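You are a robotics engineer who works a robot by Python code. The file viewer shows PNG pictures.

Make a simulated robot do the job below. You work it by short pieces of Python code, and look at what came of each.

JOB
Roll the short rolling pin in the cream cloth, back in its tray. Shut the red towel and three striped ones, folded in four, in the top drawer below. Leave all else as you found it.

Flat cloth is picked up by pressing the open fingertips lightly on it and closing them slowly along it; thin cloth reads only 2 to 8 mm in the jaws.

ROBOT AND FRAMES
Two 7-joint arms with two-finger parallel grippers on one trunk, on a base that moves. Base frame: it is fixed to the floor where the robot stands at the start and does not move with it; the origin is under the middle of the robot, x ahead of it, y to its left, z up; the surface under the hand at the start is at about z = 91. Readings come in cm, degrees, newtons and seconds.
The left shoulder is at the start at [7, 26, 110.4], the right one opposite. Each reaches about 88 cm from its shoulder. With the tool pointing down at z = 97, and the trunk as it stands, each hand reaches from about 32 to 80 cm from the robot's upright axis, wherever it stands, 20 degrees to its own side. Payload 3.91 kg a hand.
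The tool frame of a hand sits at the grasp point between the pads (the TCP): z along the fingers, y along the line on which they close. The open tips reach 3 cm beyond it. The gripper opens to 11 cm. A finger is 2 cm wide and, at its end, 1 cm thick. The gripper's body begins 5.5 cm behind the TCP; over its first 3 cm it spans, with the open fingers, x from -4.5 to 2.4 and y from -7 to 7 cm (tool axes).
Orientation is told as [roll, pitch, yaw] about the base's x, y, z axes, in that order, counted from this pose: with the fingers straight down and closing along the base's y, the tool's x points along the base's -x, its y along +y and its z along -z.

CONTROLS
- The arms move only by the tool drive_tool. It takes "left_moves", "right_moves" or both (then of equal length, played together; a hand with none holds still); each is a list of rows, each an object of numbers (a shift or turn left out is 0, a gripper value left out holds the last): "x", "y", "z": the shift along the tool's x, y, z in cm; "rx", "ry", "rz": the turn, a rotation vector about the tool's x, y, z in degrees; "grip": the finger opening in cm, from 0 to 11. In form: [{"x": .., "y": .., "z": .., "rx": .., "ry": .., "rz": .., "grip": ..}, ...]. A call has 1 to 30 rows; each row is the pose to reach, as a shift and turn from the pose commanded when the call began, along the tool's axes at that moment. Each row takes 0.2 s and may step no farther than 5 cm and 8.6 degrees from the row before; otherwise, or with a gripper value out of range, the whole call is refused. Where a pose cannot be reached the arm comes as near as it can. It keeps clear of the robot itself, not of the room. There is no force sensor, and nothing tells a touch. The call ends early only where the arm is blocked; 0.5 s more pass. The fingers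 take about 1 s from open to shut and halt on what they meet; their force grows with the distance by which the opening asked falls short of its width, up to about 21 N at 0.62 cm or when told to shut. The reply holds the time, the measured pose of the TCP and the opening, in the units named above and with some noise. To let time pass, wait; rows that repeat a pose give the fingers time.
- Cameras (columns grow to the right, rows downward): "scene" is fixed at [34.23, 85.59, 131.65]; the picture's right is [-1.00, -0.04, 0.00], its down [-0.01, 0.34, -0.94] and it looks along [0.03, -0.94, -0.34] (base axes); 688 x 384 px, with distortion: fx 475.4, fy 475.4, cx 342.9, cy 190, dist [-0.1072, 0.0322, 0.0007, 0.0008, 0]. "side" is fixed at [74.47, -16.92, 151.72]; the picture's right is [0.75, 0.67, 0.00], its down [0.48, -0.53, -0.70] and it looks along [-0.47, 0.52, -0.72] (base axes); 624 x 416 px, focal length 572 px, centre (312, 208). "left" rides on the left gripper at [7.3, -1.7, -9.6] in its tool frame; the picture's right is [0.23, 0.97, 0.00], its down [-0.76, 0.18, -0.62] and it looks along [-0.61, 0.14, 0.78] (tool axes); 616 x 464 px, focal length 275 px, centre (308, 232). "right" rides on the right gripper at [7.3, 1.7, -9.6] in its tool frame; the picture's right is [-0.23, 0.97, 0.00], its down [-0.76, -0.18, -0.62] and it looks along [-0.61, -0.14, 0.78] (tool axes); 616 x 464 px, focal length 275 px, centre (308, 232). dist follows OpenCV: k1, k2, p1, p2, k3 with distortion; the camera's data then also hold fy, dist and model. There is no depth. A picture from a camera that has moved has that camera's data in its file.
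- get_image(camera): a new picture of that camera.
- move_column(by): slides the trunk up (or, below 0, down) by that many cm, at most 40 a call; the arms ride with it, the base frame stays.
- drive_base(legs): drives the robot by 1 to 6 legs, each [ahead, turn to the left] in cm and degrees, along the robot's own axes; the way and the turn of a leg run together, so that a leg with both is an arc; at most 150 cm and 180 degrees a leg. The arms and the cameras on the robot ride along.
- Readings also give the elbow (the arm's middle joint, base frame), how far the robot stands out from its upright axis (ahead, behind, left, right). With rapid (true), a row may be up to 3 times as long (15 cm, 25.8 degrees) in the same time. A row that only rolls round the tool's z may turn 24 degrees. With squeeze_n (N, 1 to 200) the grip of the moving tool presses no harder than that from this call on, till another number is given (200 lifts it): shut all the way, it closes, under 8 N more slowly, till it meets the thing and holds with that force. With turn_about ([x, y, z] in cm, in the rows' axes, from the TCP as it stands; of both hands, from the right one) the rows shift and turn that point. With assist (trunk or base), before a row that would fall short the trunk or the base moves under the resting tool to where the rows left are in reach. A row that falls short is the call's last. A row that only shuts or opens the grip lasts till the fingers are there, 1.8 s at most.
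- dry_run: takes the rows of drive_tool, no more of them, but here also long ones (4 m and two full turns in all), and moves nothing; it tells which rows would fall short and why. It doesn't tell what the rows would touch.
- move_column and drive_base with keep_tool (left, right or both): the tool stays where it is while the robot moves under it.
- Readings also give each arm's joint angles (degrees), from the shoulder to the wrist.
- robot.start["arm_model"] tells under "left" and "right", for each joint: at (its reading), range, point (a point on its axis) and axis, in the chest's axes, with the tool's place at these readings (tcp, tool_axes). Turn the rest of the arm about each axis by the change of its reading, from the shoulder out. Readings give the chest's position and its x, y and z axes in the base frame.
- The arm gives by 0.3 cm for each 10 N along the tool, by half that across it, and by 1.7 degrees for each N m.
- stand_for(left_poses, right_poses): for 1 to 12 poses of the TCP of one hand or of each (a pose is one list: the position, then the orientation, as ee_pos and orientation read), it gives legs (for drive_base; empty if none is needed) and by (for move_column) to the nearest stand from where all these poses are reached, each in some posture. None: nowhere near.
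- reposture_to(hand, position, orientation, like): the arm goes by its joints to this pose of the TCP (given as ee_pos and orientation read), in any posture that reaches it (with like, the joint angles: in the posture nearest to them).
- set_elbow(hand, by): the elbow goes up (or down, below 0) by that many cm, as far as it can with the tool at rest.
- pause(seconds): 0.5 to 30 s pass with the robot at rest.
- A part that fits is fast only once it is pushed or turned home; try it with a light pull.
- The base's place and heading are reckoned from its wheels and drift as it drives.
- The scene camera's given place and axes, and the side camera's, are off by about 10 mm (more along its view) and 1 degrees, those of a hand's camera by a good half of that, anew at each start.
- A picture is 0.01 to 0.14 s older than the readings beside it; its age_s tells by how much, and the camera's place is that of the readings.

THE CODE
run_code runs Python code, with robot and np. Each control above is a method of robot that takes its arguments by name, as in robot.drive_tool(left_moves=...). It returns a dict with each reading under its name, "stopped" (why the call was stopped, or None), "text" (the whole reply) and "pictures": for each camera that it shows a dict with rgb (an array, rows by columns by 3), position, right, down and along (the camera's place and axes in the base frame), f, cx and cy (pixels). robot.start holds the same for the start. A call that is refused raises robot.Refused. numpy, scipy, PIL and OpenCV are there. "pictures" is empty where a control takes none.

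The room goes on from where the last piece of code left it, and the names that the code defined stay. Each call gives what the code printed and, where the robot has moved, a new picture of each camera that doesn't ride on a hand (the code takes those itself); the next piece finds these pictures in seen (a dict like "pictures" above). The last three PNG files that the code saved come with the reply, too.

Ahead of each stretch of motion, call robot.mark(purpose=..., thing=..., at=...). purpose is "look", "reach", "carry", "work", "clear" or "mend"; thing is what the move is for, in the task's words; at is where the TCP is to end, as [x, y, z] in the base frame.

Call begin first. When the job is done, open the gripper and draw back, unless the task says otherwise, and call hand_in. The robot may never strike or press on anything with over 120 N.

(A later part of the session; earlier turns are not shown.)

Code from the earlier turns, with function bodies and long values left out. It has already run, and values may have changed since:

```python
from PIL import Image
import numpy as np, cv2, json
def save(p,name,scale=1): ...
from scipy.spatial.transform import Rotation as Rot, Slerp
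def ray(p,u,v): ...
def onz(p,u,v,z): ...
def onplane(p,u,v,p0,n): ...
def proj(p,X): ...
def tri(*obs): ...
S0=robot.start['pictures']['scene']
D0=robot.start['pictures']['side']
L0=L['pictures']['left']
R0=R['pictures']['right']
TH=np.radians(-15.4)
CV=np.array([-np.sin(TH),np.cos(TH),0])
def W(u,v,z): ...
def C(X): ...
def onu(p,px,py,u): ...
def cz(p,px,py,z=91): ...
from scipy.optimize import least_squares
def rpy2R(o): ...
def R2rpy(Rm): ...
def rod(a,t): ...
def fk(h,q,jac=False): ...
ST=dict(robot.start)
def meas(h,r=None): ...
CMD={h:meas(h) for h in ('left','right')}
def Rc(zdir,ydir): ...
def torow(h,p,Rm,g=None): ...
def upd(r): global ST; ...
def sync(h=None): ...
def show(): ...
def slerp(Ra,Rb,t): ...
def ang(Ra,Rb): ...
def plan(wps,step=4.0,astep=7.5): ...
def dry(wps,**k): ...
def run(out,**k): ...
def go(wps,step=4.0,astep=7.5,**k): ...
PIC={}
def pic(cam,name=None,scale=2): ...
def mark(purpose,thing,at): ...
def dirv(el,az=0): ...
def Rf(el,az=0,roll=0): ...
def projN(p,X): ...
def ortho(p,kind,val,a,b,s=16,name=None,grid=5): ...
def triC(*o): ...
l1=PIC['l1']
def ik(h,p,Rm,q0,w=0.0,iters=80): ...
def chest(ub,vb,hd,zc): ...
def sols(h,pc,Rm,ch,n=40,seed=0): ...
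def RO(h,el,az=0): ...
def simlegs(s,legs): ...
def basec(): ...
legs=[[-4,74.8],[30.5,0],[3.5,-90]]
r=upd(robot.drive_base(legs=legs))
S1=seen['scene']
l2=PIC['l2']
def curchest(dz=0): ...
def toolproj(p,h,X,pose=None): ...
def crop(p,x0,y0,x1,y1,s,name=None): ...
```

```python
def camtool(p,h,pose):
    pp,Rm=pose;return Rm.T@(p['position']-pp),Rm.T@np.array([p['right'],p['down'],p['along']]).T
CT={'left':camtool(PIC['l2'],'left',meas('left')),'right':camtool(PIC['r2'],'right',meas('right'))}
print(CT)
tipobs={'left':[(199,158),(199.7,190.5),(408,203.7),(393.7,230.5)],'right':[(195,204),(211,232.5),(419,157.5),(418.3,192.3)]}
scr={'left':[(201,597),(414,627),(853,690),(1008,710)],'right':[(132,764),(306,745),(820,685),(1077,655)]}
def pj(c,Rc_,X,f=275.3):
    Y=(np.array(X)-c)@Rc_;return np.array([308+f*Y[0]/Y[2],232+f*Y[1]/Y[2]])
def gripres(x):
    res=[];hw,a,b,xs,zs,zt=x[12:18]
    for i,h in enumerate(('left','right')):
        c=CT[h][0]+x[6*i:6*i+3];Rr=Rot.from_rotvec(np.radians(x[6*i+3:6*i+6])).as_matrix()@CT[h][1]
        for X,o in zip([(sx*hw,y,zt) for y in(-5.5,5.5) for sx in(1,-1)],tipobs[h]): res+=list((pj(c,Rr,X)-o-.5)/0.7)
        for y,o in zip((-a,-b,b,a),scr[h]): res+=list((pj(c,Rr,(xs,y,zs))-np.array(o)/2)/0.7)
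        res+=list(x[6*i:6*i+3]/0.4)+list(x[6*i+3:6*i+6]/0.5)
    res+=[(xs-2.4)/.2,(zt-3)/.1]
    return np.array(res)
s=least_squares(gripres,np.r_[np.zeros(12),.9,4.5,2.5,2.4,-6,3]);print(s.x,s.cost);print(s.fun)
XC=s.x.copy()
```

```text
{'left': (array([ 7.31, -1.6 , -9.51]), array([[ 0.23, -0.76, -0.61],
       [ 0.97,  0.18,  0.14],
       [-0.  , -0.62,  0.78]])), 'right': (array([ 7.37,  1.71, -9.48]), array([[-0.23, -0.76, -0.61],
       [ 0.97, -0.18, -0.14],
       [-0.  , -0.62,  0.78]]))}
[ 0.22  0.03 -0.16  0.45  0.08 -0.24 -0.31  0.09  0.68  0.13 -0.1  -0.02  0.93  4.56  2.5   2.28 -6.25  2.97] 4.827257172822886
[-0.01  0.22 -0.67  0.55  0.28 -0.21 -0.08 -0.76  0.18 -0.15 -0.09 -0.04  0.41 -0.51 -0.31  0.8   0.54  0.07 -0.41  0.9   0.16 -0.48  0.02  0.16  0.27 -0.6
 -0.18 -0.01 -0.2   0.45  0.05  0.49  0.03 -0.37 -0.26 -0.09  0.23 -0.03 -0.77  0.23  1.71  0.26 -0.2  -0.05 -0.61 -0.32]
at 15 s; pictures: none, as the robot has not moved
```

```python
def corr(p,h):
    raw=p.get('raw',p);i=0 if h=='left' else 1
    Rcam=np.array([raw['right'],raw['down'],raw['along']]).T;Rt=Rcam@CT[h][1].T
    q=dict(raw);q['raw']=raw;q['hand']=h
    q['position']=raw['position']+Rt@XC[6*i:6*i+3]
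    Rn=Rt@Rot.from_rotvec(np.radians(XC[6*i+3:6*i+6])).as_matrix()@CT[h][1]
    q['right'],q['down'],q['along']=Rn[:,0],Rn[:,1],Rn[:,2];q['cx']=raw['cx']-.5;q['cy']=raw['cy']-.5
    return q
def pic(cam,name=None,scale=2,sv=True):
    r=robot.get_image(camera=cam);p=r['pictures'][cam]
    if cam in('left','right'): p=corr(p,cam)
    if name:
        PIC[name]=p
        if sv: save(p,name+'.png',scale)
    return p
for n in('l1','l2'): PIC[n]=corr(PIC[n],'left')
PIC['r2']=corr(PIC['r2'],'right');L0=corr(L0,'left');R0=corr(R0,'right')
print('tray far right',cz(PIC['r2'],171,103,93.2),cz(R0,232,101,93.2))
print('tray far left',cz(PIC['r2'],416,35,93.2),cz(L0,181,137,93.2))
def jpath(h,q1,n=10,ch=None):
    o,Rb=ch or curchest();q0=np.array(ST[h+'_joint angles'])
    for t in np.linspace(0,1,n+1):
        p,Rm,pts=fk(h,q0+(q1-q0)*t);print('  ',round(t,2),'tcp',C(o+Rb@p).round(),'z',C(Rb@Rm[:,2]),'elb',C(o+Rb@pts[3]).round(),'wr',C(o+Rb@pts[5]).round())
def ikc(h,pc,Rm,q0,ch=None):
    o,Rb=ch or curchest();return ik(h,Rb.T@(W(*pc)-o),Rb.T@Rm,q0)
qL,e=ikc('left',(73,47.5,143),RO('left',-10),[115,30,-100,98,-48,-48,50]);print(qL,e);jpath('left',qL)
qR,e=ikc('right',(73,24,143),RO('right',-10),[110,10,-90,85,-45,-55,35]);print(qR,e);jpath('right',qR)
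```

```text
tray far right [45.88  2.03 93.2 ] [44.35  1.63 93.2 ]
tray far left [46.41 40.05 93.2 ] [44.93 40.34 93.2 ]
[121.21  30.55 -95.6   98.24 -62.3  -45.55  58.95] 0.00873479406576963
   0.0 tcp [ 66.  54. 148.] z [ 0.88 -0.48 -0.09] elb [ 26.  83. 150.] wr [ 49.  63. 150.]
   0.1 tcp [ 64.  69. 150.] z [ 0.98 -0.19 -0.04] elb [ 19.  87. 148.] wr [ 46.  73. 150.]
   0.2 tcp [ 62.  82. 147.] z [ 1.    0.04 -0.03] elb [ 14.  90. 143.] wr [ 43.  81. 148.]
   0.3 tcp [ 60.  89. 141.] z [ 0.98  0.17 -0.08] elb [ 12.  92. 137.] wr [ 41.  86. 143.]
   0.4 tcp [ 61.  91. 134.] z [ 0.97  0.19 -0.17] elb [ 14.  93. 131.] wr [ 42.  87. 137.]
   0.5 tcp [ 64.  86. 129.] z [ 0.96  0.13 -0.24] elb [ 18.  92. 126.] wr [ 46.  84. 133.]
   0.6 tcp [ 69.  78. 127.] z [ 0.95  0.03 -0.3 ] elb [ 24.  89. 125.] wr [ 51.  78. 132.]
   0.7 tcp [ 72.  68. 128.] z [ 0.94 -0.07 -0.32] elb [ 31.  86. 127.] wr [ 54.  70. 134.]
   0.8 tcp [ 74.  59. 131.] z [ 0.94 -0.12 -0.33] elb [ 37.  81. 132.] wr [ 56.  61. 138.]
   0.9 tcp [ 74.  52. 136.] z [ 0.95 -0.09 -0.29] elb [ 39.  76. 139.] wr [ 56.  53. 142.]
   1.0 tcp [ 73.  47. 143.] z [ 0.98 -0.   -0.17] elb [ 39.  71. 148.] wr [ 54.  47. 146.]
[109.13   7.92 -74.74  81.09 -74.15 -58.18  54.54] 0.0025369766269131267
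   0.0 tcp [ 47.  24. 132.] z [ 0. -0. -1.] elb [ 30.   4. 161.] wr [ 47.  24. 151.]
   0.1 tcp [ 50.  27. 131.] z [ 0.15  0.07 -0.99] elb [ 32.   3. 160.] wr [ 48.  25. 150.]
   0.2 tcp [ 53.  29. 132.] z [ 0.29  0.15 -0.95] elb [ 34.   3. 158.] wr [ 48.  26. 150.]
   0.3 tcp [ 56.  31. 132.] z [ 0.42  0.22 -0.88] elb [ 35.   3. 157.] wr [ 48.  26. 149.]
   0.4 tcp [ 59.  32. 134.] z [ 0.54  0.27 -0.8 ] elb [ 37.   2. 155.] wr [ 49.  27. 149.]
   0.5 tcp [ 62.  32. 135.] z [ 0.65  0.3  -0.7 ] elb [ 38.   2. 153.] wr [ 50.  27. 149.]
   0.6 tcp [ 65.  32. 137.] z [ 0.75  0.29 -0.59] elb [ 40.   2. 152.] wr [ 50.  27. 148.]
   0.7 tcp [ 67.  31. 139.] z [ 0.84  0.26 -0.48] elb [ 41.   1. 150.] wr [ 51.  26. 148.]
   0.8 tcp [ 69.  30. 141.] z [ 0.91  0.2  -0.37] elb [ 42.   1. 148.] wr [ 52.  26. 148.]
   0.9 tcp [ 71.  27. 142.] z [ 0.96  0.11 -0.26] elb [ 43.   0. 146.] wr [ 53.  25. 147.]
   1.0 tcp [ 73.  24. 143.] z [ 0.98 -0.   -0.17] elb [ 44.  -0. 144.] wr [ 54.  24. 146.]
at 15 s; pictures: none, as the robot has not moved
```

```python
fb=cz(PIC['r2'],562,213,91.5);print('faucet base',fb)
print([C(onplane(PIC['l1'],a,b,W(0,fb[1],0),CV)) for a,b in((574,150),(600,197),(615,75))])
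def repo(h,pc,Rm,like=None):
    k=dict(like=[float(x) for x in like]) if like is not None else {}
    r=upd(robot.reposture_to(hand=h,position=[float(x) for x in W(*pc)],orientation=[float(x) for x in R2rpy(Rm)],**k));CMD[h]=(W(*pc),Rm)
    if r['stopped']: print(r['text']);sync(h)
    return r
qR,e=ikc('right',(73,24,143),RO('right',-10),[95,6,-60,83,-45,-70,10]);print(qR,e)
mark('reach','cream cloth',(73,24,143))
repo('right',(73,24,143),RO('right',-10),qR);show()
p=pic('right','r3')
```

```text
faucet base [86.46 70.61 91.5 ]
[array([ 84.75,  70.61, 123.95]), array([ 76.57,  70.61, 127.07]), array([ 87.16,  70.61, 115.44])]
[ 87.38   1.98 -39.06  83.11 -65.94 -82.07  14.31] 0.0021087763868535476
left C [ 65.55  53.64 148.04] z [ 0.87 -0.48 -0.09] y [0.48 0.88 0.  ] g 10.99 err [ 0.02 -0.09  0.  ] 0.0 q [-34.7, 127.1, 53.3, 110.3, -15.0, -13.8, 124.6] elb [ 25.72  83.22 149.8 ]
right C [ 73.02  24.04 142.95] z [ 0.98 -0.   -0.18] y [-0.18 -0.   -0.98] g 10.99 err [ 0.02  0.04 -0.05] 0.2 q [111.8, 7.9, -79.4, 81.3, -73.1, -55.2, 57.7] elb [ 42.99  -0.19 145.  ]
t 19.8 base [9.08, 27.62, -17.0] chest [9.43, 27.53, 130.41] stopped None
at 20 s; pictures: scene, side, r3.png
```

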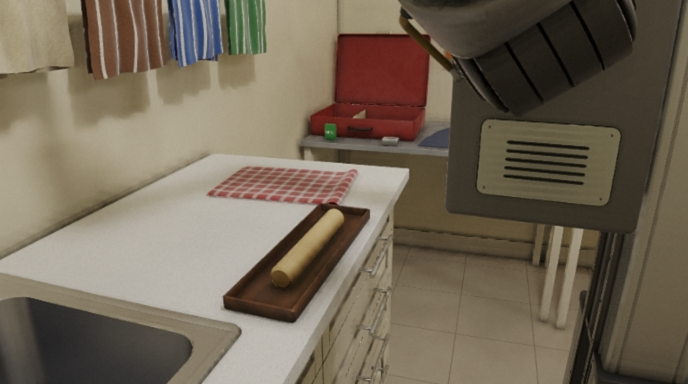

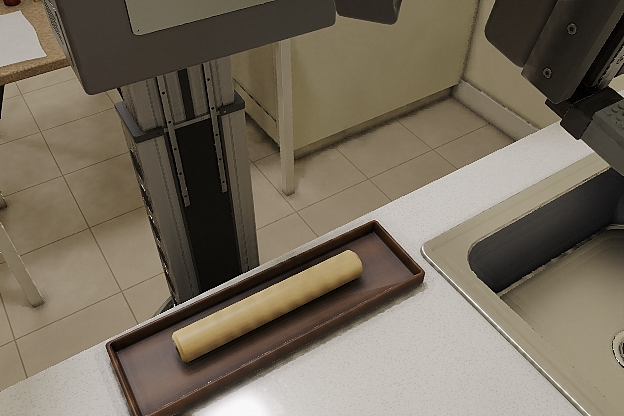

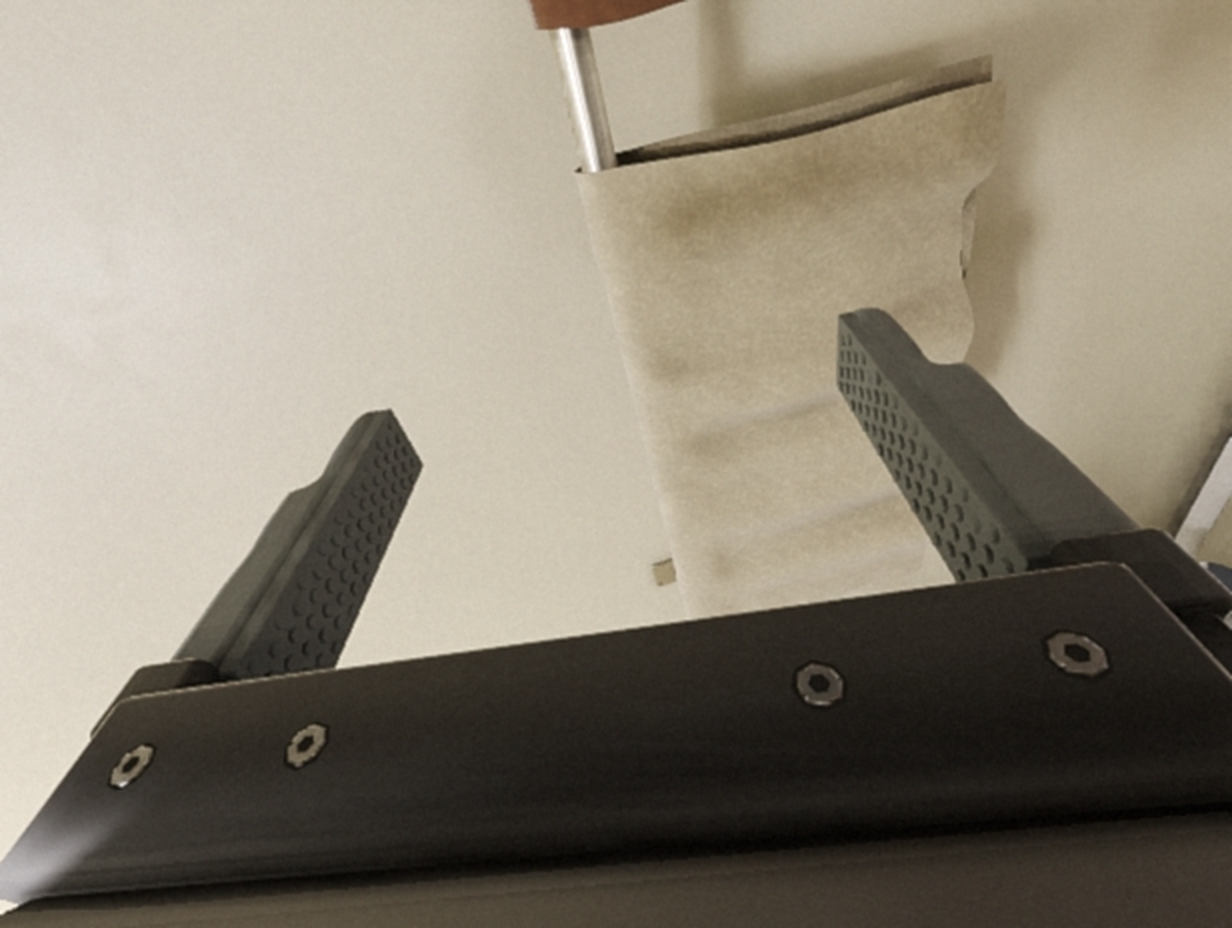

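```python
mark('reach','cream cloth',(72,47.5,143))
qL,e=ikc('left',(72,47.5,143),RO('left',-10),[115,30,-95,98,-55,-48,50]);print(qL,e)
repo('left',(72,47.5,143),RO('left',-10),qL);show()
p=pic('left','l3');p=pic('right','r3')
```

```text
[119.48  31.2  -91.48 100.24 -66.66 -47.05  60.26] 0.003718342660988528
Traceback (most recent call last):
  File "code16", line 4, in <module>
    repo('left',(72,47.5,143),RO('left',-10),qL);show()
    ~~~~^^^^^^^^^^^^^^^^^^^^^^^^^^^^^^^^^^^^^^^^
  File "code15", line 6, in repo
    r=upd(robot.reposture_to(hand=h,position=[float(x) for x in W(*pc)],orientation=[float(x) for x in R2rpy(Rm)],**k));CMD[h]=(W(*pc),Rm)
          ~~~~~~~~~~~~~~~~~~^^^^^^^^^^^^^^^^^^^^^^^^^^^^^^^^^^^^^^^^^^^^^^^^^^^^^^^^^^^^^^^^^^^^^^^^^^^^^^^^^^^^^^^^^^
Refused: it found no way there; nothing moved
at 20 s; pictures: scene, side
```

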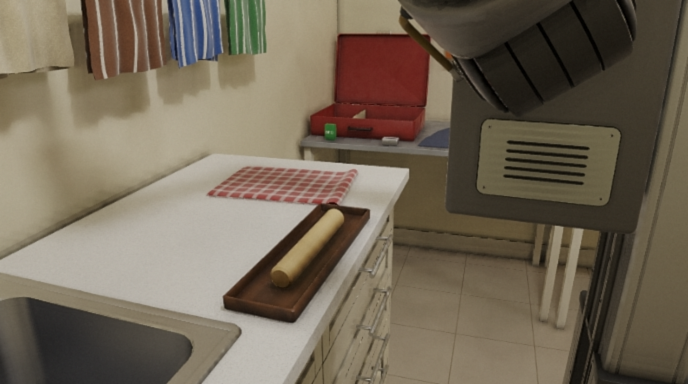

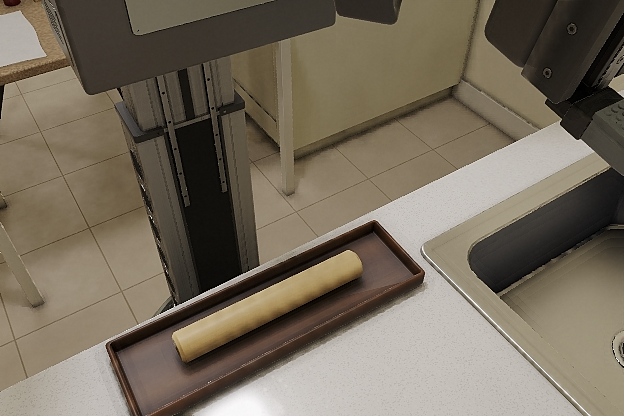

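```python
qm=np.array([60,72,-22,112,-45,-35,80.])
jpath('left',qm,5)
o,Rb=curchest()
for t in np.linspace(0,1,6):
    p,Rm,pts=fk('left',qm+(qL-qm)*t);print('  ',round(t,2),'tcp',C(o+Rb@p).round(),'z',C(Rb@Rm[:,2]),'elb',C(o+Rb@pts[3]).round(),'wr',C(o+Rb@pts[5]).round())
```

```text
0.0 tcp [ 66.  54. 148.] z [ 0.87 -0.48 -0.09] elb [ 26.  83. 150.] wr [ 49.  63. 150.]
   0.2 tcp [ 63.  70. 151.] z [ 0.98 -0.18  0.  ] elb [ 18.  88. 147.] wr [ 44.  73. 151.]
   0.4 tcp [ 59.  81. 150.] z [1.   0.04 0.04] elb [ 12.  91. 142.] wr [ 40.  81. 149.]
   0.6 tcp [ 58.  87. 145.] z [0.99 0.14 0.02] elb [ 12.  93. 134.] wr [ 39.  84. 145.]
   0.8 tcp [ 60.  85. 141.] z [ 0.99  0.13 -0.01] elb [ 16.  92. 129.] wr [ 41.  83. 141.]
   1.0 tcp [ 64.  78. 140.] z [ 1.    0.02 -0.02] elb [ 23.  90. 127.] wr [ 45.  77. 141.]
   0.0 tcp [ 64.  78. 140.] z [ 1.    0.02 -0.02] elb [ 23.  90. 127.] wr [ 45.  77. 141.]
   0.2 tcp [ 68.  71. 138.] z [ 0.99 -0.06 -0.11] elb [ 28.  88. 127.] wr [ 49.  72. 140.]
   0.4 tcp [ 71.  63. 138.] z [ 0.98 -0.12 -0.18] elb [ 33.  84. 130.] wr [ 52.  65. 141.]
   0.6 tcp [ 72.  56. 138.] z [ 0.96 -0.14 -0.22] elb [ 37.  80. 135.] wr [ 54.  58. 142.]
   0.8 tcp [ 72.  50. 140.] z [ 0.97 -0.1  -0.23] elb [ 39.  76. 140.] wr [ 54.  52. 144.]
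   1.0 tcp [ 72.  47. 143.] z [ 0.98 -0.   -0.17] elb [ 39.  71. 147.] wr [ 53.  47. 146.]
at 20 s; pictures: none, as the robot has not moved
```

```python
p_,Rm_,_=fk('left',qm)
mark('reach','cream cloth',(72,47.5,143))
repo('left',C(o+Rb@p_),Rb@Rm_,qm);print(ST['left_joint angles'])
repo('left',(72,47.5,143),RO('left',-10),qL);show()
p=pic('left','l3');p=pic('right','r3')
```

```text
[-10.5, 117.2, 7.3, 113.4, -0.3, -30.0, 100.1]
Traceback (most recent call last):
  File "code18", line 5, in <module>
    repo('left',(72,47.5,143),RO('left',-10),qL);show()
    ~~~~^^^^^^^^^^^^^^^^^^^^^^^^^^^^^^^^^^^^^^^^
  File "code15", line 6, in repo
    r=upd(robot.reposture_to(hand=h,position=[float(x) for x in W(*pc)],orientation=[float(x) for x in R2rpy(Rm)],**k));CMD[h]=(W(*pc),Rm)
          ~~~~~~~~~~~~~~~~~~^^^^^^^^^^^^^^^^^^^^^^^^^^^^^^^^^^^^^^^^^^^^^^^^^^^^^^^^^^^^^^^^^^^^^^^^^^^^^^^^^^^^^^^^^^
Refused: it found no way there; nothing moved
at 22 s; pictures: scene, side
```

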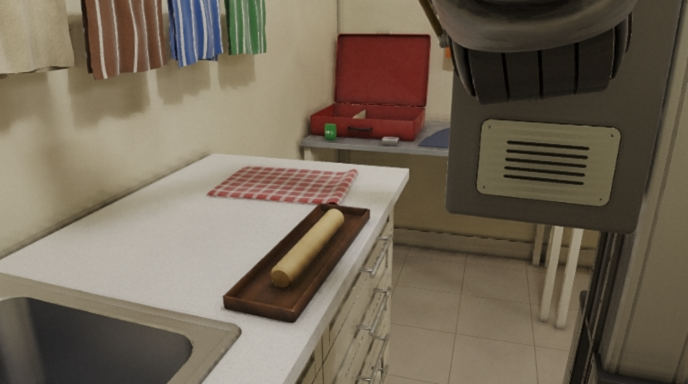

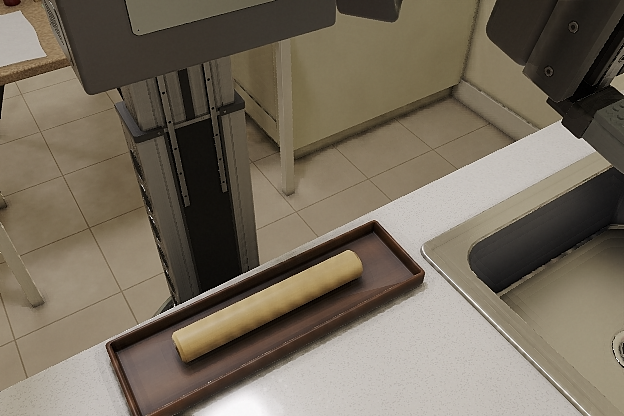

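```python
show()
def pathdev(h,q0,q1):
    o,Rb=curchest();P=np.array([C(o+Rb@fk(h,q0+(q1-q0)*t)[0]) for t in np.linspace(0,1,21)])
    d=P[-1]-P[0];t=np.clip((P-P[0])@d/(d@d),0,1);dev=np.linalg.norm(P-(P[0]+t[:,None]*d),axis=1).max()
    return round(dev,1),round(min(P[0,2],P[-1,2])-P[:,2].min(),1),P[:,0].max().round(1),P[:,2].min().round(1)
q0=np.array(ST['left_joint angles'])
for pc,Rm in [((72,47.5,143),RO('left',-10)),((76,52,143),RO('left',-10)),((76,60,140),RO('left',-10)),((76,70,141),Rf(-10,0,45)),((76,76,141),Rf(-10,0,45))]:
    print(pc)
    ss=sols('left',pc,Rm,curchest(),40);ss=sorted(ss,key=lambda a:a[0][0])
    for q,e,mg in ss[::2]: print('  ',q.round(),e.round(),round(mg),pathdev('left',q0,q))
```

```text
122.] 10 (np.float64(22.8), np.float64(8.2), np.float64(76.5), np.float64(132.3))
   [ 84.  26. -31.  91. -69. -66.  10.] [ 45.  69. 129.] 15 (np.float64(18.8), np.float64(13.4), np.float64(76.6), np.float64(127.0))
   [ 86.  28. -37.  91. -68. -63.  14.] [ 44.  70. 131.] 16 (np.float64(18.7), np.float64(13.6), np.float64(76.6), np.float64(126.9))
   [ 93.  32. -51.  91. -65. -57.  23.] [ 43.  72. 134.] 19 (np.float64(18.6), np.float64(14.0), np.float64(76.6), np.float64(126.4))
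   [104.  36. -71.  92. -60. -50.  33.] [ 41.  74. 139.] 24 (np.float64(18.6), np.float64(15.0), np.float64(76.6), np.float64(125.5))
   [111.  36. -82.  93. -56. -46.  39.] [ 40.  74. 142.] 28 (np.float64(18.6), np.float64(15.7), np.float64(76.6), np.float64(124.7))
(76, 60, 140)
   [-50. 137.  58.  97. -32. -35.  45.] [ 34.  78. 148.] 10 (np.float64(2.6), np.float64(0.0), np.float64(76.0), np.float64(140.0))
   [-38. 147.  33.  98. -20. -32.  57.] [ 32.  74. 155.] 0 (np.float64(2.6), np.float64(0.0), np.float64(76.0), np.float64(140.0))
   [ 64.   5.  14.  96. -42. -79. -61.] [ 45.  58. 117.] 28 (np.float64(18.2), np.float64(8.8), np.float64(76.0), np.float64(131.2))
   [ 66.  11.   9.  95. -56. -76. -41.] [ 45.  62. 118.] 28 (np.float64(18.1), np.float64(9.5), np.float64(76.0), np.float64(130.5))
   [  71.  -13.   18.   95.   54.  -77. -163.] [ 45.  46. 121.] 9 (np.float64(25.1), np.float64(7.5), np.float64(76.0), np.float64(132.5))
   [ 72.  29. -15.  94. -64. -63.  -8.] [ 43.  72. 123.] 20 (np.float64(17.6), np.float64(10.6), np.float64(76.0), np.float64(129.4))
   [ 74.  32. -21.  94. -63. -61.  -3.] [ 42.  73. 124.] 21 (np.float64(17.5), np.float64(10.8), np.float64(76.0), np.float64(129.2))
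   [ 77.  36. -29.  94. -61. -57.   3.] [ 41.  75. 126.] 23 (np.float64(17.4), np.float64(10.9), np.float64(76.0), np.float64(129.1))
   [ 79.  38. -34.  94. -60. -56.   5.] [ 41.  76. 127.] 24 (np.float64(17.4), np.float64(11.0), np.float64(76.0), np.float64(129.0))
   [ 80.  38. -35.  94. -60. -55.   6.] [ 41.  76. 127.] 24 (np.float64(17.3), np.float64(11.1), np.float64(76.0), np.float64(128.9))
   [ 80. -22.  34.  93.  64. -69. 172.] [ 45.  42. 127.] 0 (np.float64(31.1), np.float64(8.0), np.float64(76.0), np.float64(132.0))
   [ 83.  40. -40.  94. -58. -53.   9.] [ 40.  77. 129.] 26 (np.float64(17.3), np.float64(11.2), np.float64(76.0), np.float64(128.8))
   [ 98.  47. -67.  95. -50. -46.  22.] [ 38.  80. 135.] 34 (np.float64(17.6), np.float64(12.5), np.float64(76.0), np.float64(127.5))
   [100.  47. -72.  96. -49. -45.  24.] [ 37.  80. 136.] 35 (np.float64(17.7), np.float64(12.8), np.float64(76.0), np.float64(127.2))
   [134. -23. 128.  97.  37. -38. 114.] [ 36.  42. 154.] 0 (np.float64(68.6), np.float64(22.5), np.float64(76.0), np.float64(117.5))
   [136. -21. 133.  97.  35. -37. 111.] [ 36.  43. 155.] 2 (np.float64(70.7), np.float64(24.1), np.float64(76.0), np.float64(115.9))
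(76, 70, 141)
   [-66. 123.  86.  91. -36. -29.  66.] [ 31.  84. 140.] 0 (np.float64(2.3), np.float64(0.0), np.float64(76.0), np.float64(140.5))
   [-41. 131.  43.  92. -19. -23.  83.] [ 29.  82. 149.] 16 (np.float64(1.7), np.float64(0.0), np.float64(76.0), np.float64(140.5))
   [-34. 139.  23.  93.  -8. -22.  93.] [ 29.  78. 153.] 8 (np.float64(1.8), np.float64(0.0), np.float64(76.0), np.float64(140.5))
   [ 70.  31.   0.  87. -66. -57.  23.] [ 41.  74. 122.] 18 (np.float64(19.2), np.float64(7.0), np.float64(76.0), np.float64(133.4))
   [ 70.  33.  -3.  87. -65. -56.  25.] [ 41.  75. 123.] 19 (np.float64(19.0), np.float64(7.1), np.float64(76.0), np.float64(133.4))
   [ 71.   0.  37.  91. -35. -82. -46.] [ 46.  56. 120.] 23 (np.float64(24.0), np.float64(5.1), np.float64(76.0), np.float64(135.3))
   [ 71.  36.  -7.  87. -64. -53.  28.] [ 40.  76. 123.] 20 (np.float64(18.7), np.float64(7.2), np.float64(76.0), np.float64(133.3))
   [ 72.  -5.  34.  93.   7. -83. -86.] [ 46.  52. 121.] 18 (np.float64(26.7), np.float64(5.0), np.float64(76.0), np.float64(135.4))
   [ 75.  43. -20.  88. -60. -47.  36.] [ 38.  79. 126.] 24 (np.float64(18.1), np.float64(7.5), np.float64(76.0), np.float64(133.0))
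   [  75.   -7.   33.   92.   32.  -82. -110.] [ 47.  51. 123.] 16 (np.float64(29.7), np.float64(5.5), np.float64(76.0), np.float64(134.9))
   [ 79.  47. -31.  88. -56. -43.  42.] [ 37.  81. 128.] 28 (np.float64(17.8), np.float64(7.9), np.float64(76.0), np.float64(132.6))
   [ 82.  50. -39.  89. -53. -41.  46.] [ 36.  82. 129.] 31 (np.float64(17.7), np.float64(8.2), np.float64(76.0), np.float64(132.3))
   [  84.  -11.   40.   88.   60.  -76. -145.] [ 47.  49. 129.] 12 (np.float64(37.0), np.float64(7.1), np.float64(76.0), np.float64(133.3))
   [ 88.  53. -49.  89. -50. -38.  50.] [ 35.  83. 131.] 34 (np.float64(17.7), np.float64(8.7), np.float64(76.0), np.float64(131.8))
   [104.  57. -77.  91. -41. -32.  61.] [ 32.  84. 137.] 43 (np.float64(18.1), np.float64(10.5), np.float64(76.0), np.float64(129.9))
   [111. -17.  85.  87.  63. -53. 172.] [ 44.  46. 144.] 0 (np.float64(56.5), np.float64(13.3), np.float64(76.0), np.float64(127.2))
   [111. -17.  85.  87.  63. -53. 172.] [ 44.  46. 144.] 0 (np.float64(56.5), np.float64(13.3), np.float64(76.0), np.float64(127.2))
   [139.  -4. 136.  91.  41. -31. 140.] [ 36.  54. 157.] 11 (np.float64(78.3), np.float64(28.5), np.float64(76.0), np.float64(111.9))
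   [143.   3. 147.  91.  33. -28. 132.] [ 34.  58. 159.] 0 (np.float64(83.0), np.float64(33.2), np.float64(76.0), np.float64(107.3))
(76, 76, 141)
   [-66. 119.  86.  86. -33. -21.  60.] [ 29.  86. 139.] 0 (np.float64(3.1), np.float64(0.0), np.float64(76.0), np.float64(140.5))
   [-37. 129.  32.  87. -11. -15.  81.] [ 27.  83. 149.] 18 (np.float64(1.3), np.float64(0.0), np.float64(76.0), np.float64(140.5))
   [-31. 140.   9.  88.   3. -15.  94.] [ 28.  78. 154.] 7 (np.float64(1.7), np.float64(0.0), np.float64(76.0), np.float64(140.5))
   [ 71.  38.  -1.  81. -63. -49.  19.] [ 39.  78. 123.] 21 (np.float64(20.9), np.float64(5.4), np.float64(76.0), np.float64(135.1))
   [ 71.  41.  -5.  81. -62. -46.  23.] [ 38.  79. 124.] 22 (np.float64(20.5), np.float64(5.5), np.float64(76.0), np.float64(135.0))
   [ 73.  45. -13.  82. -59. -43.  27.] [ 37.  80. 125.] 25 (np.float64(19.9), np.float64(5.7), np.float64(76.0), np.float64(134.7))
   [ 74.  47. -19.  82. -57. -40.  31.] [ 36.  81. 126.] 27 (np.float64(19.6), np.float64(5.9), np.float64(76.0), np.float64(134.6))
   [ 75.   5.  45.  85. -41. -81. -48.] [ 46.  59. 123.] 28 (np.float64(28.6), np.float64(4.3), np.float64(76.0), np.float64(136.1))
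   [ 76.  -1.  45.  87. -12. -83. -78.] [ 47.  56. 123.] 22 (np.float64(30.6), np.float64(4.2), np.float64(76.0), np.float64(136.2))
   [ 77.  50. -26.  82. -55. -37.  34.] [ 35.  83. 127.] 29 (np.float64(19.3), np.float64(6.1), np.float64(76.0), np.float64(134.3))
   [ 79.  52. -32.  83. -53. -35.  37.] [ 35.  83. 128.] 31 (np.float64(19.1), np.float64(6.4), np.float64(76.0), np.float64(134.1))
   [ 81.  54. -37.  83. -51. -33.  40.] [ 34.  84. 129.] 33 (np.float64(19.0), np.float64(6.7), np.float64(76.0), np.float64(133.8))
   [  90.   -6.   50.   81.   60.  -76. -153.] [ 47.  53. 133.] 17 (np.float64(43.5), np.float64(7.6), np.float64(76.0), np.float64(132.9))
   [ 95.  60. -63.  85. -42. -27.  50.] [ 31.  86. 134.] 42 (np.float64(19.1), np.float64(8.3), np.float64(76.0), np.float64(132.1))
   [110.  -8.  82.  80.  66. -56. 172.] [ 45.  52. 144.] 0 (np.float64(58.3), np.float64(13.2), np.float64(76.0), np.float64(127.3))
   [110.  -8.  82.  80.  66. -56. 172.] [ 45.  52. 144.] 0 (np.float64(58.3), np.float64(13.2), np.float64(76.0), np.float64(127.2))
   [113.  -8.  87.  80.  65. -53. 168.] [ 44.  52. 145.] 4 (np.float64(60.7), np.float64(14.4), np.float64(76.0), np.float64(126.0))
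   [139.   6. 136.  84.  43. -27. 134.] [ 36.  60. 157.] 11 (np.float64(82.0), np.float64(30.6), np.float64(76.0), np.float64(109.9))
   [143.  12. 147.  85.  36. -23. 126.] [ 34.  64. 158.] 0 (np.float64(86.3), np.float64(35.1), np.float64(76.0), np.float64(105.3))
at 22 s; pictures: none, as the robot has not moved
```

```python
res=[]
for pc in [(74,48,148),(74,48,155),(76,54,150),(76,54,157),(78,60,150),(78,60,157),(70,45,152)]:
  for nm,Rm in [('o',RO('left',-10)),('h',Rf(5,0,45))]:
    ss=sols('left',pc,Rm,curchest(),24)
    alt=[a for a in ss if a[0][1]>90];ok=[(a[0].round(),[float(x) for x in pathdev('left',q0,a[0])]) for a in ss if a[0][1]<90]
    good=[a for a in ok if a[1][0]<20 and a[1][1]<5]
    print(pc,nm,'alt',len(alt),'n',len(ok),'good',len(good),min(ok,key=lambda a:max(a[1][0]/20,a[1][1]/5)))
```

```text
(74, 48, 148) o alt 0 n 14 good 0 (array([  80.,   -2.,  -24.,   88.,   76.,  -87., -142.]), [22.3, 6.8, 75.6, 133.6])
(74, 48, 148) h alt 1 n 16 good 0 (array([  69.,  -23.,    7.,   99.,   42.,  -62., -101.]), [17.5, 5.8, 75.2, 134.7])
(74, 48, 155) o alt 0 n 12 good 0 (array([ 83.,   1., -11.,  88.,   2., -91., -81.]), [20.0, 5.0, 76.7, 135.5])
(74, 48, 155) h alt 0 n 17 good 6 (array([ 77.,   4., -17.,  94.,  13., -75., -40.]), [16.6, 4.3, 76.1, 136.2])
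(76, 54, 150) o alt 1 n 17 good 0 (array([ 76.,   2.,  -0.,  90.,  -6., -86., -83.]), [19.8, 5.4, 76.8, 135.1])
(76, 54, 150) h alt 2 n 18 good 5 (array([ 68.,   0.,  -1.,  96.,   4., -69., -48.]), [16.6, 4.7, 76.5, 135.8])
(76, 54, 157) o alt 0 n 15 good 0 (array([ 88.,   4.,   2.,  79., -33., -86., -60.]), [22.6, 3.6, 77.7, 136.9])
(76, 54, 157) h alt 2 n 21 good 9 (array([ 87.,  22., -24.,  86., -39., -65.,  18.]), [17.7, 4.3, 77.3, 136.1])
(78, 60, 150) o alt 1 n 18 good 0 (array([ 79.,   7.,  10.,  82., -37., -80., -63.]), [22.0, 4.7, 78.2, 135.8])
(78, 60, 150) h alt 2 n 21 good 7 (array([ 71.,  16.,  -3.,  90., -26., -62., -13.]), [17.4, 4.1, 78.0, 136.4])
(78, 60, 157) o alt 1 n 20 good 0 (array([101.,  26., -27.,  65., -65., -56.,  -9.]), [23.4, 5.8, 79.3, 134.7])
(78, 60, 157) h alt 2 n 20 good 9 (array([ 96.,  35., -42.,  80., -40., -49.,  35.]), [18.7, 4.2, 78.5, 136.2])
(70, 45, 152) o alt 0 n 13 good 0 (array([  87.,    8.,  -41.,   94.,   63., -101., -112.]), [19.9, 5.1, 73.3, 135.3])
(70, 45, 152) h alt 0 n 16 good 6 (array([  76.,  -20.,   -7.,  100.,   70.,  -66., -114.]), [18.3, 3.8, 72.7, 136.7])
at 22 s; pictures: none, as the robot has not moved
```

```python
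mark('reach','cream cloth',(72,47.5,143))
done=False
for pc,Rm in [((72,47.5,153),Rf(5,0,45)),((74,48,155),Rf(5,0,45)),((74,48,158),Rf(10,0,30))]:
    ql,e=ikc('left',pc,Rm,[78,8,-18,94,-10,-73,-15]);print(pc,ql,e,pathdev('left',q0,ql))
    try:
        repo('left',pc,Rm,ql);done=True;break
    except robot.Refused as ex: print('refused',ex)
show()
if done and ST['left_joint angles'][1]<90:
    go([dict(left=((73,47.5,143),RO('left',-10),None))]);show()
    p=pic('left','l3');p=pic('right','r3')
```

```text
(72, 47.5, 153) [ 75.44  11.2  -21.54 100.56  -7.47 -78.75 -13.81] 0.0038435429910311262 (np.float64(15.0), np.float64(5.9), np.float64(74.4), np.float64(134.5))
refused it found no way there; nothing moved
(74, 48, 155) [ 78.42  10.03 -19.94  94.22  -8.6  -75.56 -14.84] 0.0003634049737489268 (np.float64(16.2), np.float64(5.2), np.float64(76.2), np.float64(135.2))
refused it found no way there; nothing moved
(74, 48, 158) [ 80.08   9.2  -21.32  92.27   1.03 -70.95  -8.11] 0.0025249948367262825 (np.float64(16.3), np.float64(3.6), np.float64(76.4), np.float64(136.9))
refused it found no way there; nothing moved
left C [ 63.94  77.85 140.45] z [ 1.    0.02 -0.02] y [-0.02  0.96  0.29] g 10.99 err [ 0.02  0.03 -0.02] 0.1 q [-10.5, 117.2, 7.3, 113.4, -0.3, -30.0, 100.1] elb [ 16.46  88.24 147.2 ]
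right C [ 73.06  24.   143.01] z [ 0.98 -0.   -0.18] y [-0.18 -0.01 -0.98] g 10.99 err [0.06 0.   0.01] 0.4 q [111.9, 7.9, -79.5, 81.1, -73.0, -55.1, 57.5] elb [ 42.99  -0.19 145.1 ]
t 21.7 base [9.08, 27.62, -17.0] chest [9.44, 27.54, 130.4] stopped None
at 22 s; pictures: scene, side
```

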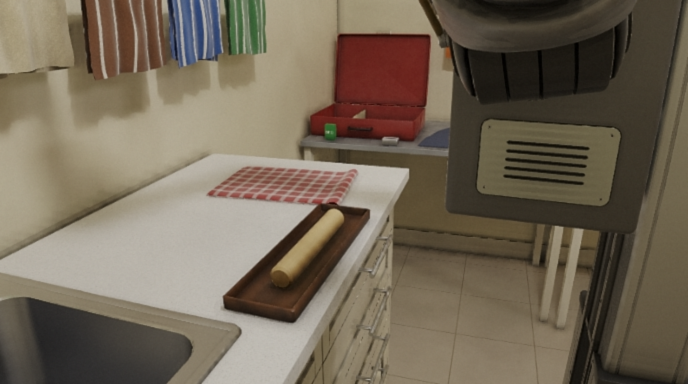

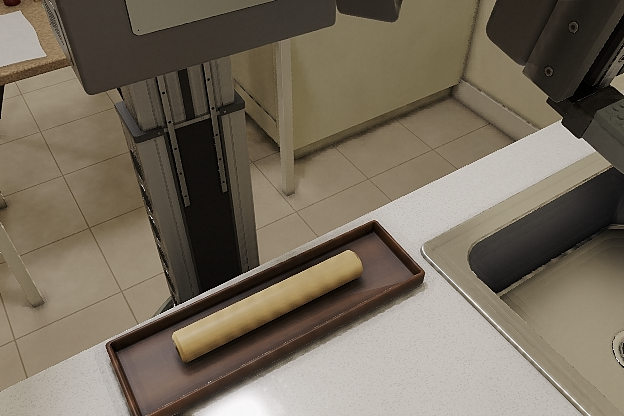

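```python
print(ikc('left',C(CMD['left'][0]),CMD['left'][1],[-34.7,127.1,53.3,110.3,-15,-13.8,124.6]))
print(ikc('right',C(CMD['right'][0]),CMD['right'][1],[146.7,2.0,-120.3,97.7,-53.7,52.4,-172.7]))
print(dry([dict(left=((73,47.5,143),RO('left',-10),None)),dict(left=((86.5,47.5,141),RO('left',-10),None))]))
for mid in [(54,81,138),(54,81,130),(50,84,134),(52,86,124),(48,80,126)]:
    print(mid,dry([dict(left=(mid,Rf(0,0,20),None)),dict(left=((mid[0],mid[1],mid[2]-10),Rf(0,0,20),None)),dict(left=((58,50,125),Rf(0,0,60),None)),dict(left=((73,47.5,143),RO('left',-10),None)),dict(left=((86.5,47.5,141),RO('left',-10),None))]))
```

```text
(array([-28.02, 103.41,  41.27, 113.16, -18.15, -30.78,  92.  ]), np.float64(0.00030123832269117684))
(array([ 170.  ,  -23.  , -147.  ,   85.45,    6.41,   23.79, -172.  ]), np.float64(39.12312566943968))
left hand would fall short: row 1, 2 (row 1: joint 1, 2 at its end (1 is at the shoulder); short by 1.3 cm and 3.0 degrees; another posture of the arm reaches the last pose; with assist the robot looks for a place from which the rows are in reach)
(54, 81, 138) every row is in reach
(54, 81, 130) left hand would fall short: row 3, 4, 5 (row 3: the arm would meet the robot's body; short by 3.3 cm and 4.0 degrees; another posture of the arm reaches the last pose; with assist the robot looks for a place from which the rows are in reach)
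(50, 84, 134) left hand would fall short: row 3 (row 3: the arm would meet the robot's body; short by 3.9 cm and 4.0 degrees; another posture of the arm reaches the last pose; with assist the robot looks for a place from which the rows are in reach)
(52, 86, 124) left hand would fall short: row 3, 4, 5 (row 3: the arm would meet the robot's body; short by 1.2 cm and 1.0 degrees; another posture of the arm reaches the last pose; with assist the robot looks for a place from which the rows are in reach)
(48, 80, 126) left hand would fall short: row 3, 4, 5 (row 3: the arm would meet the robot's body; short by 4.1 cm and 5.0 degrees; another posture of the arm reaches the last pose; with assist the robot looks for a place from which the rows are in reach)
at 22 s; pictures: scene, side
```

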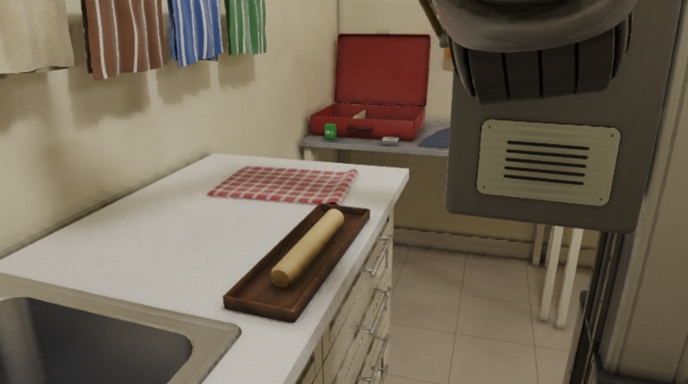

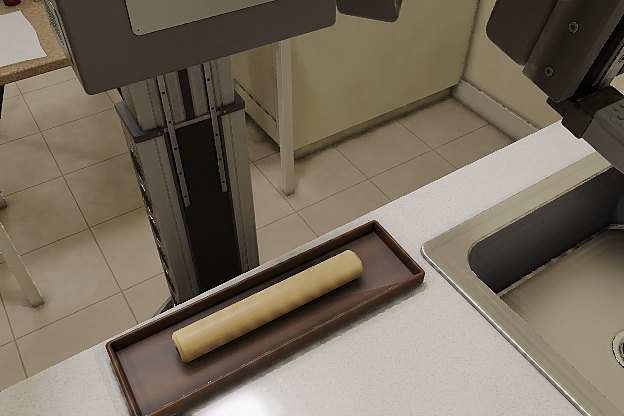

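```python
def dryd(wps,step=4.0,astep=7.5,**k):
    out=plan(wps,step,astep);n=len(list(out.values())[0])
    r=robot.dry_run(**{h+'_moves':[torow(h,p,Rm) for p,Rm,g in out[h]] for h in out},**k);return n,r['text']
cands=[[(54,81,136),(55,76,128),(61,55,131)],[(54,81,138),(54,81,128),(60,54,129)],[(54,81,138),(54,81,128),(58,50,125)]]
for c in cands:
    w=[dict(left=(c[0],Rf(0,0,20),None)),dict(left=(c[1],Rf(0,0,20),None)),dict(left=(c[2],Rf(0,0,60),None)),dict(left=((73,47.5,143),RO('left',-10),None))]
    n,t=dryd(w+[dict(left=((86.5,47.5,141),RO('left',-10),None))]);print(c,n,t)
    if t.startswith('every'):
        mark('reach','cream cloth',(73,47.5,143))
        go(w);show();p=pic('left','l3');p=pic('right','r3');break
```

```text
[(54, 81, 136), (55, 76, 128), (61, 55, 131)] 21 left hand would fall short: row 13, 14, 15, 16, 17, 18, 19, 20, 21 (row 13: the arm can't take that pose from this posture; short by 3.6 cm and 6.0 degrees; another posture of the arm reaches the last pose; with assist the robot looks for a place from which the rows are in reach)
[(54, 81, 138), (54, 81, 128), (60, 54, 129)] 23 every row is in reach
EXTRA ["left joints allow a turn about the tool's z of: [170.0, -310.0]"]
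left C [ 73.01  47.49 142.97] z [ 0.98 -0.   -0.18] y [ 0.18 -0.01  0.98] g 10.99 err [ 0.01 -0.01 -0.03] 0.4 q [66.5, 5.4, -17.6, 102.4, 5.6, -88.4, -77.4] elb [ 45.28  56.66 118.  ]
right C [ 73.04  23.99 143.02] z [ 0.98 -0.   -0.18] y [-0.18 -0.01 -0.98] g 10.99 err [ 0.04 -0.01  0.02] 0.4 q [111.9, 7.9, -79.5, 81.1, -73.0, -55.1, 57.5] elb [ 42.97  -0.09 145.1 ]
t 26.1 base [9.08, 27.62, -17.0] chest [9.42, 27.53, 130.39] stopped None
at 26 s; pictures: scene, side, l3.png, r3.png
```

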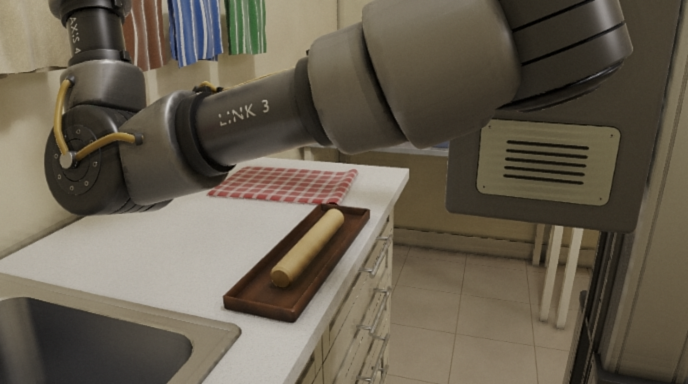

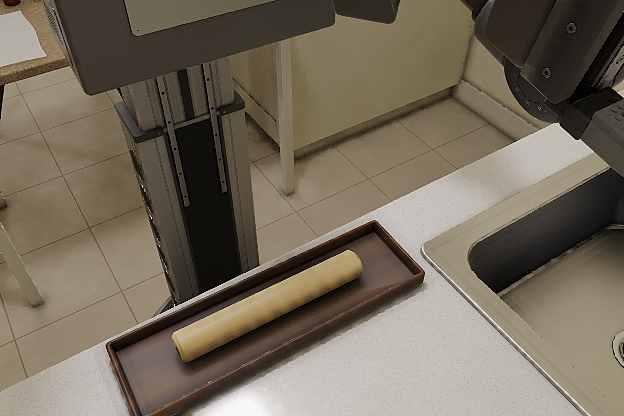

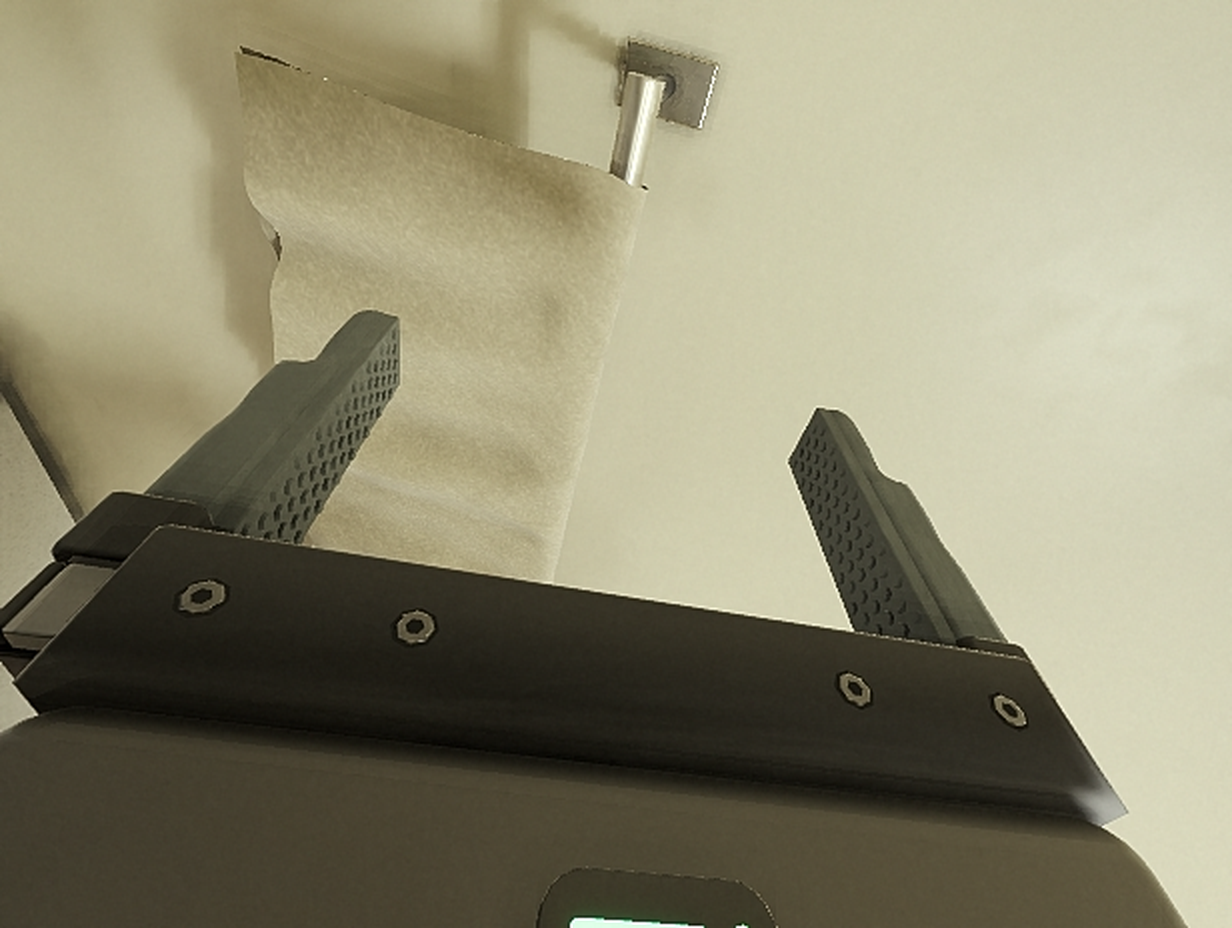

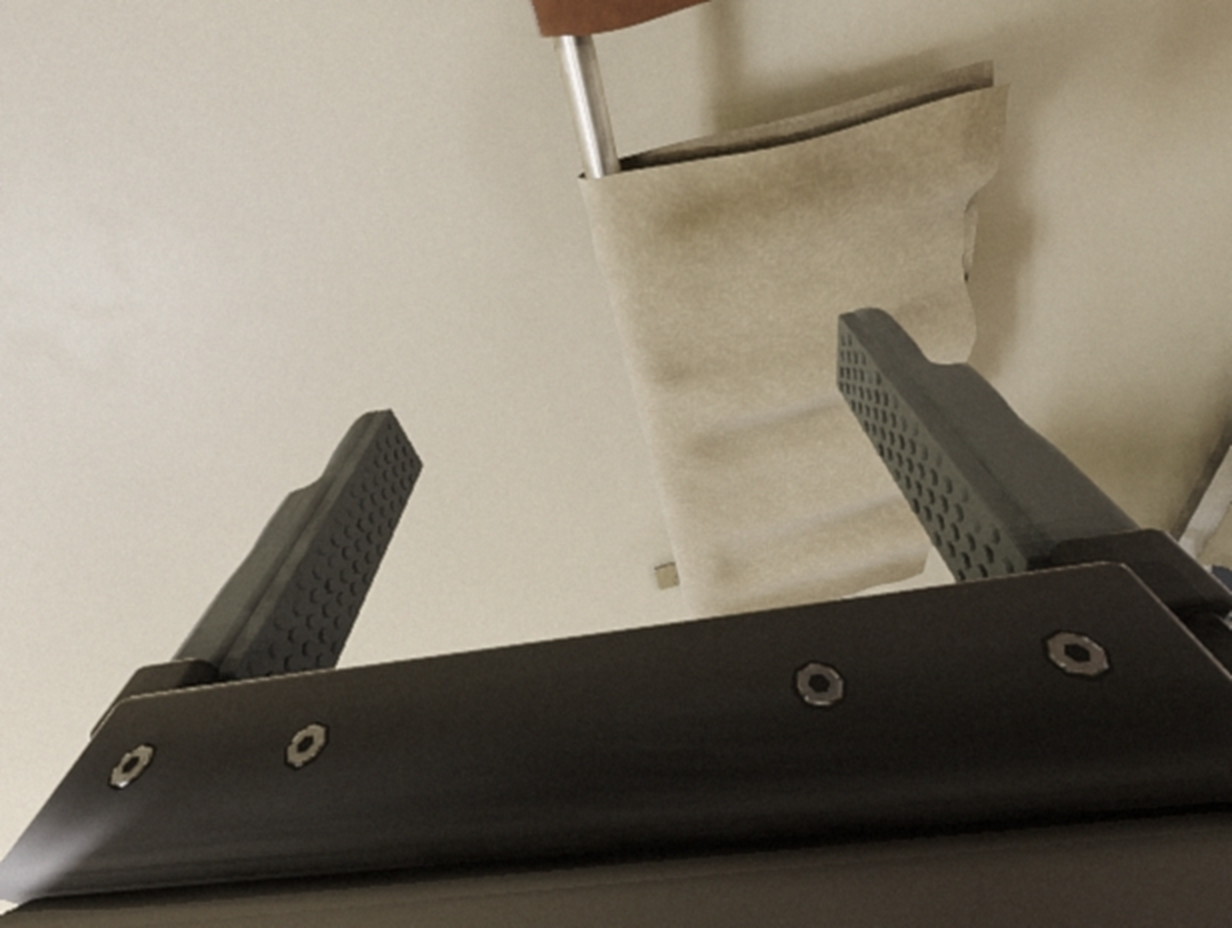

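```python
l2,l3,r3,l1=PIC['l2'],PIC['l3'],PIC['r3'],PIC['l1']
def h2(p,x,y): return (p,x/2-.25,y/2-.25)
print('cams',C(l2['position']),C(l3['position']),C(r3['position']))
print('plate top left',triC(h2(l3,719,63),h2(r3,659,589),h2(l2,878,195)))
print('plate top right',triC(h2(l3,702,128),h2(r3,654,566),h2(l2,833,187)))
print('left hem corner',triC(h2(l3,235,51),h2(r3,925,573)))
print('rail end',triC(h2(l3,648,74),h2(l2,871,140)))
print('rail at cloth left',triC(h2(l3,626,180),h2(l2,797,124)))
for uu in (86.5,87.5,88.5):
    print(uu,'L rail',onu(*h2(l3,648,74),uu),onu(*h2(l3,626,180),uu),'R rail',onu(*h2(r3,577,37),uu),onu(*h2(r3,604,175),uu),'R hem',onu(*h2(r3,1008,85),uu-1))
    print('   diam',onu(*h2(r3,590,177),uu)-onu(*h2(r3,619,172),uu))
print('old frame: rail end',triC(h2(l1,784,430),h2(l2,871,140)),'cream right corner',triC((l1,214,48),(S0,74,66)))
Image.fromarray(np.hstack([crop(r3,270,0,350,110,8),crop(l3,290,0,370,110,8)])).save('a.png')
```

```text
cams [ 55.74  57.28 141.39] [ 63.25  55.05 143.05] [ 63.87  17.06 142.77]
plate top left (array([ 94.46,  54.81, 142.21]), [0.06, 0.01, 0.08])
plate top right (array([ 94.77,  52.18, 142.27]), [0.07, 0.2, 0.27])
left hem corner (array([ 86.33,  51.  , 124.34]), [0.19, 0.19])
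rail end (array([ 86.74,  54.01, 140.1 ]), [0.04, 0.04])
rail at cloth left (array([ 85.38,  50.83, 140.31]), [0.04, 0.04])
86.5 L rail [ 86.5   53.99 140.11] [ 86.5   50.57 140.15] R rail [ 86.5   17.09 140.06] [ 86.5   21.23 140.16] R hem [ 85.5   21.94 125.09]
   diam [-0.   -0.11  1.1 ]
87.5 L rail [ 87.5   53.94 139.98] [ 87.5   50.38 140.03] R rail [ 87.5   17.09 139.94] [ 87.5   21.42 140.04] R hem [ 86.5   22.17 124.27]
   diam [ 0.   -0.12  1.15]
88.5 L rail [ 88.5   53.9  139.86] [ 88.5   50.19 139.91] R rail [ 88.5   17.09 139.82] [ 88.5   21.6  139.93] R hem [ 87.5   22.39 123.45]
   diam [ 0.   -0.12  1.19]
old frame: rail end (array([ 86.51,  53.76, 140.35]), [0.37, 0.37]) cream right corner (array([ 86.95,  20.78, 124.35]), [0.12, 0.12])
at 26 s; pictures: a.png
```

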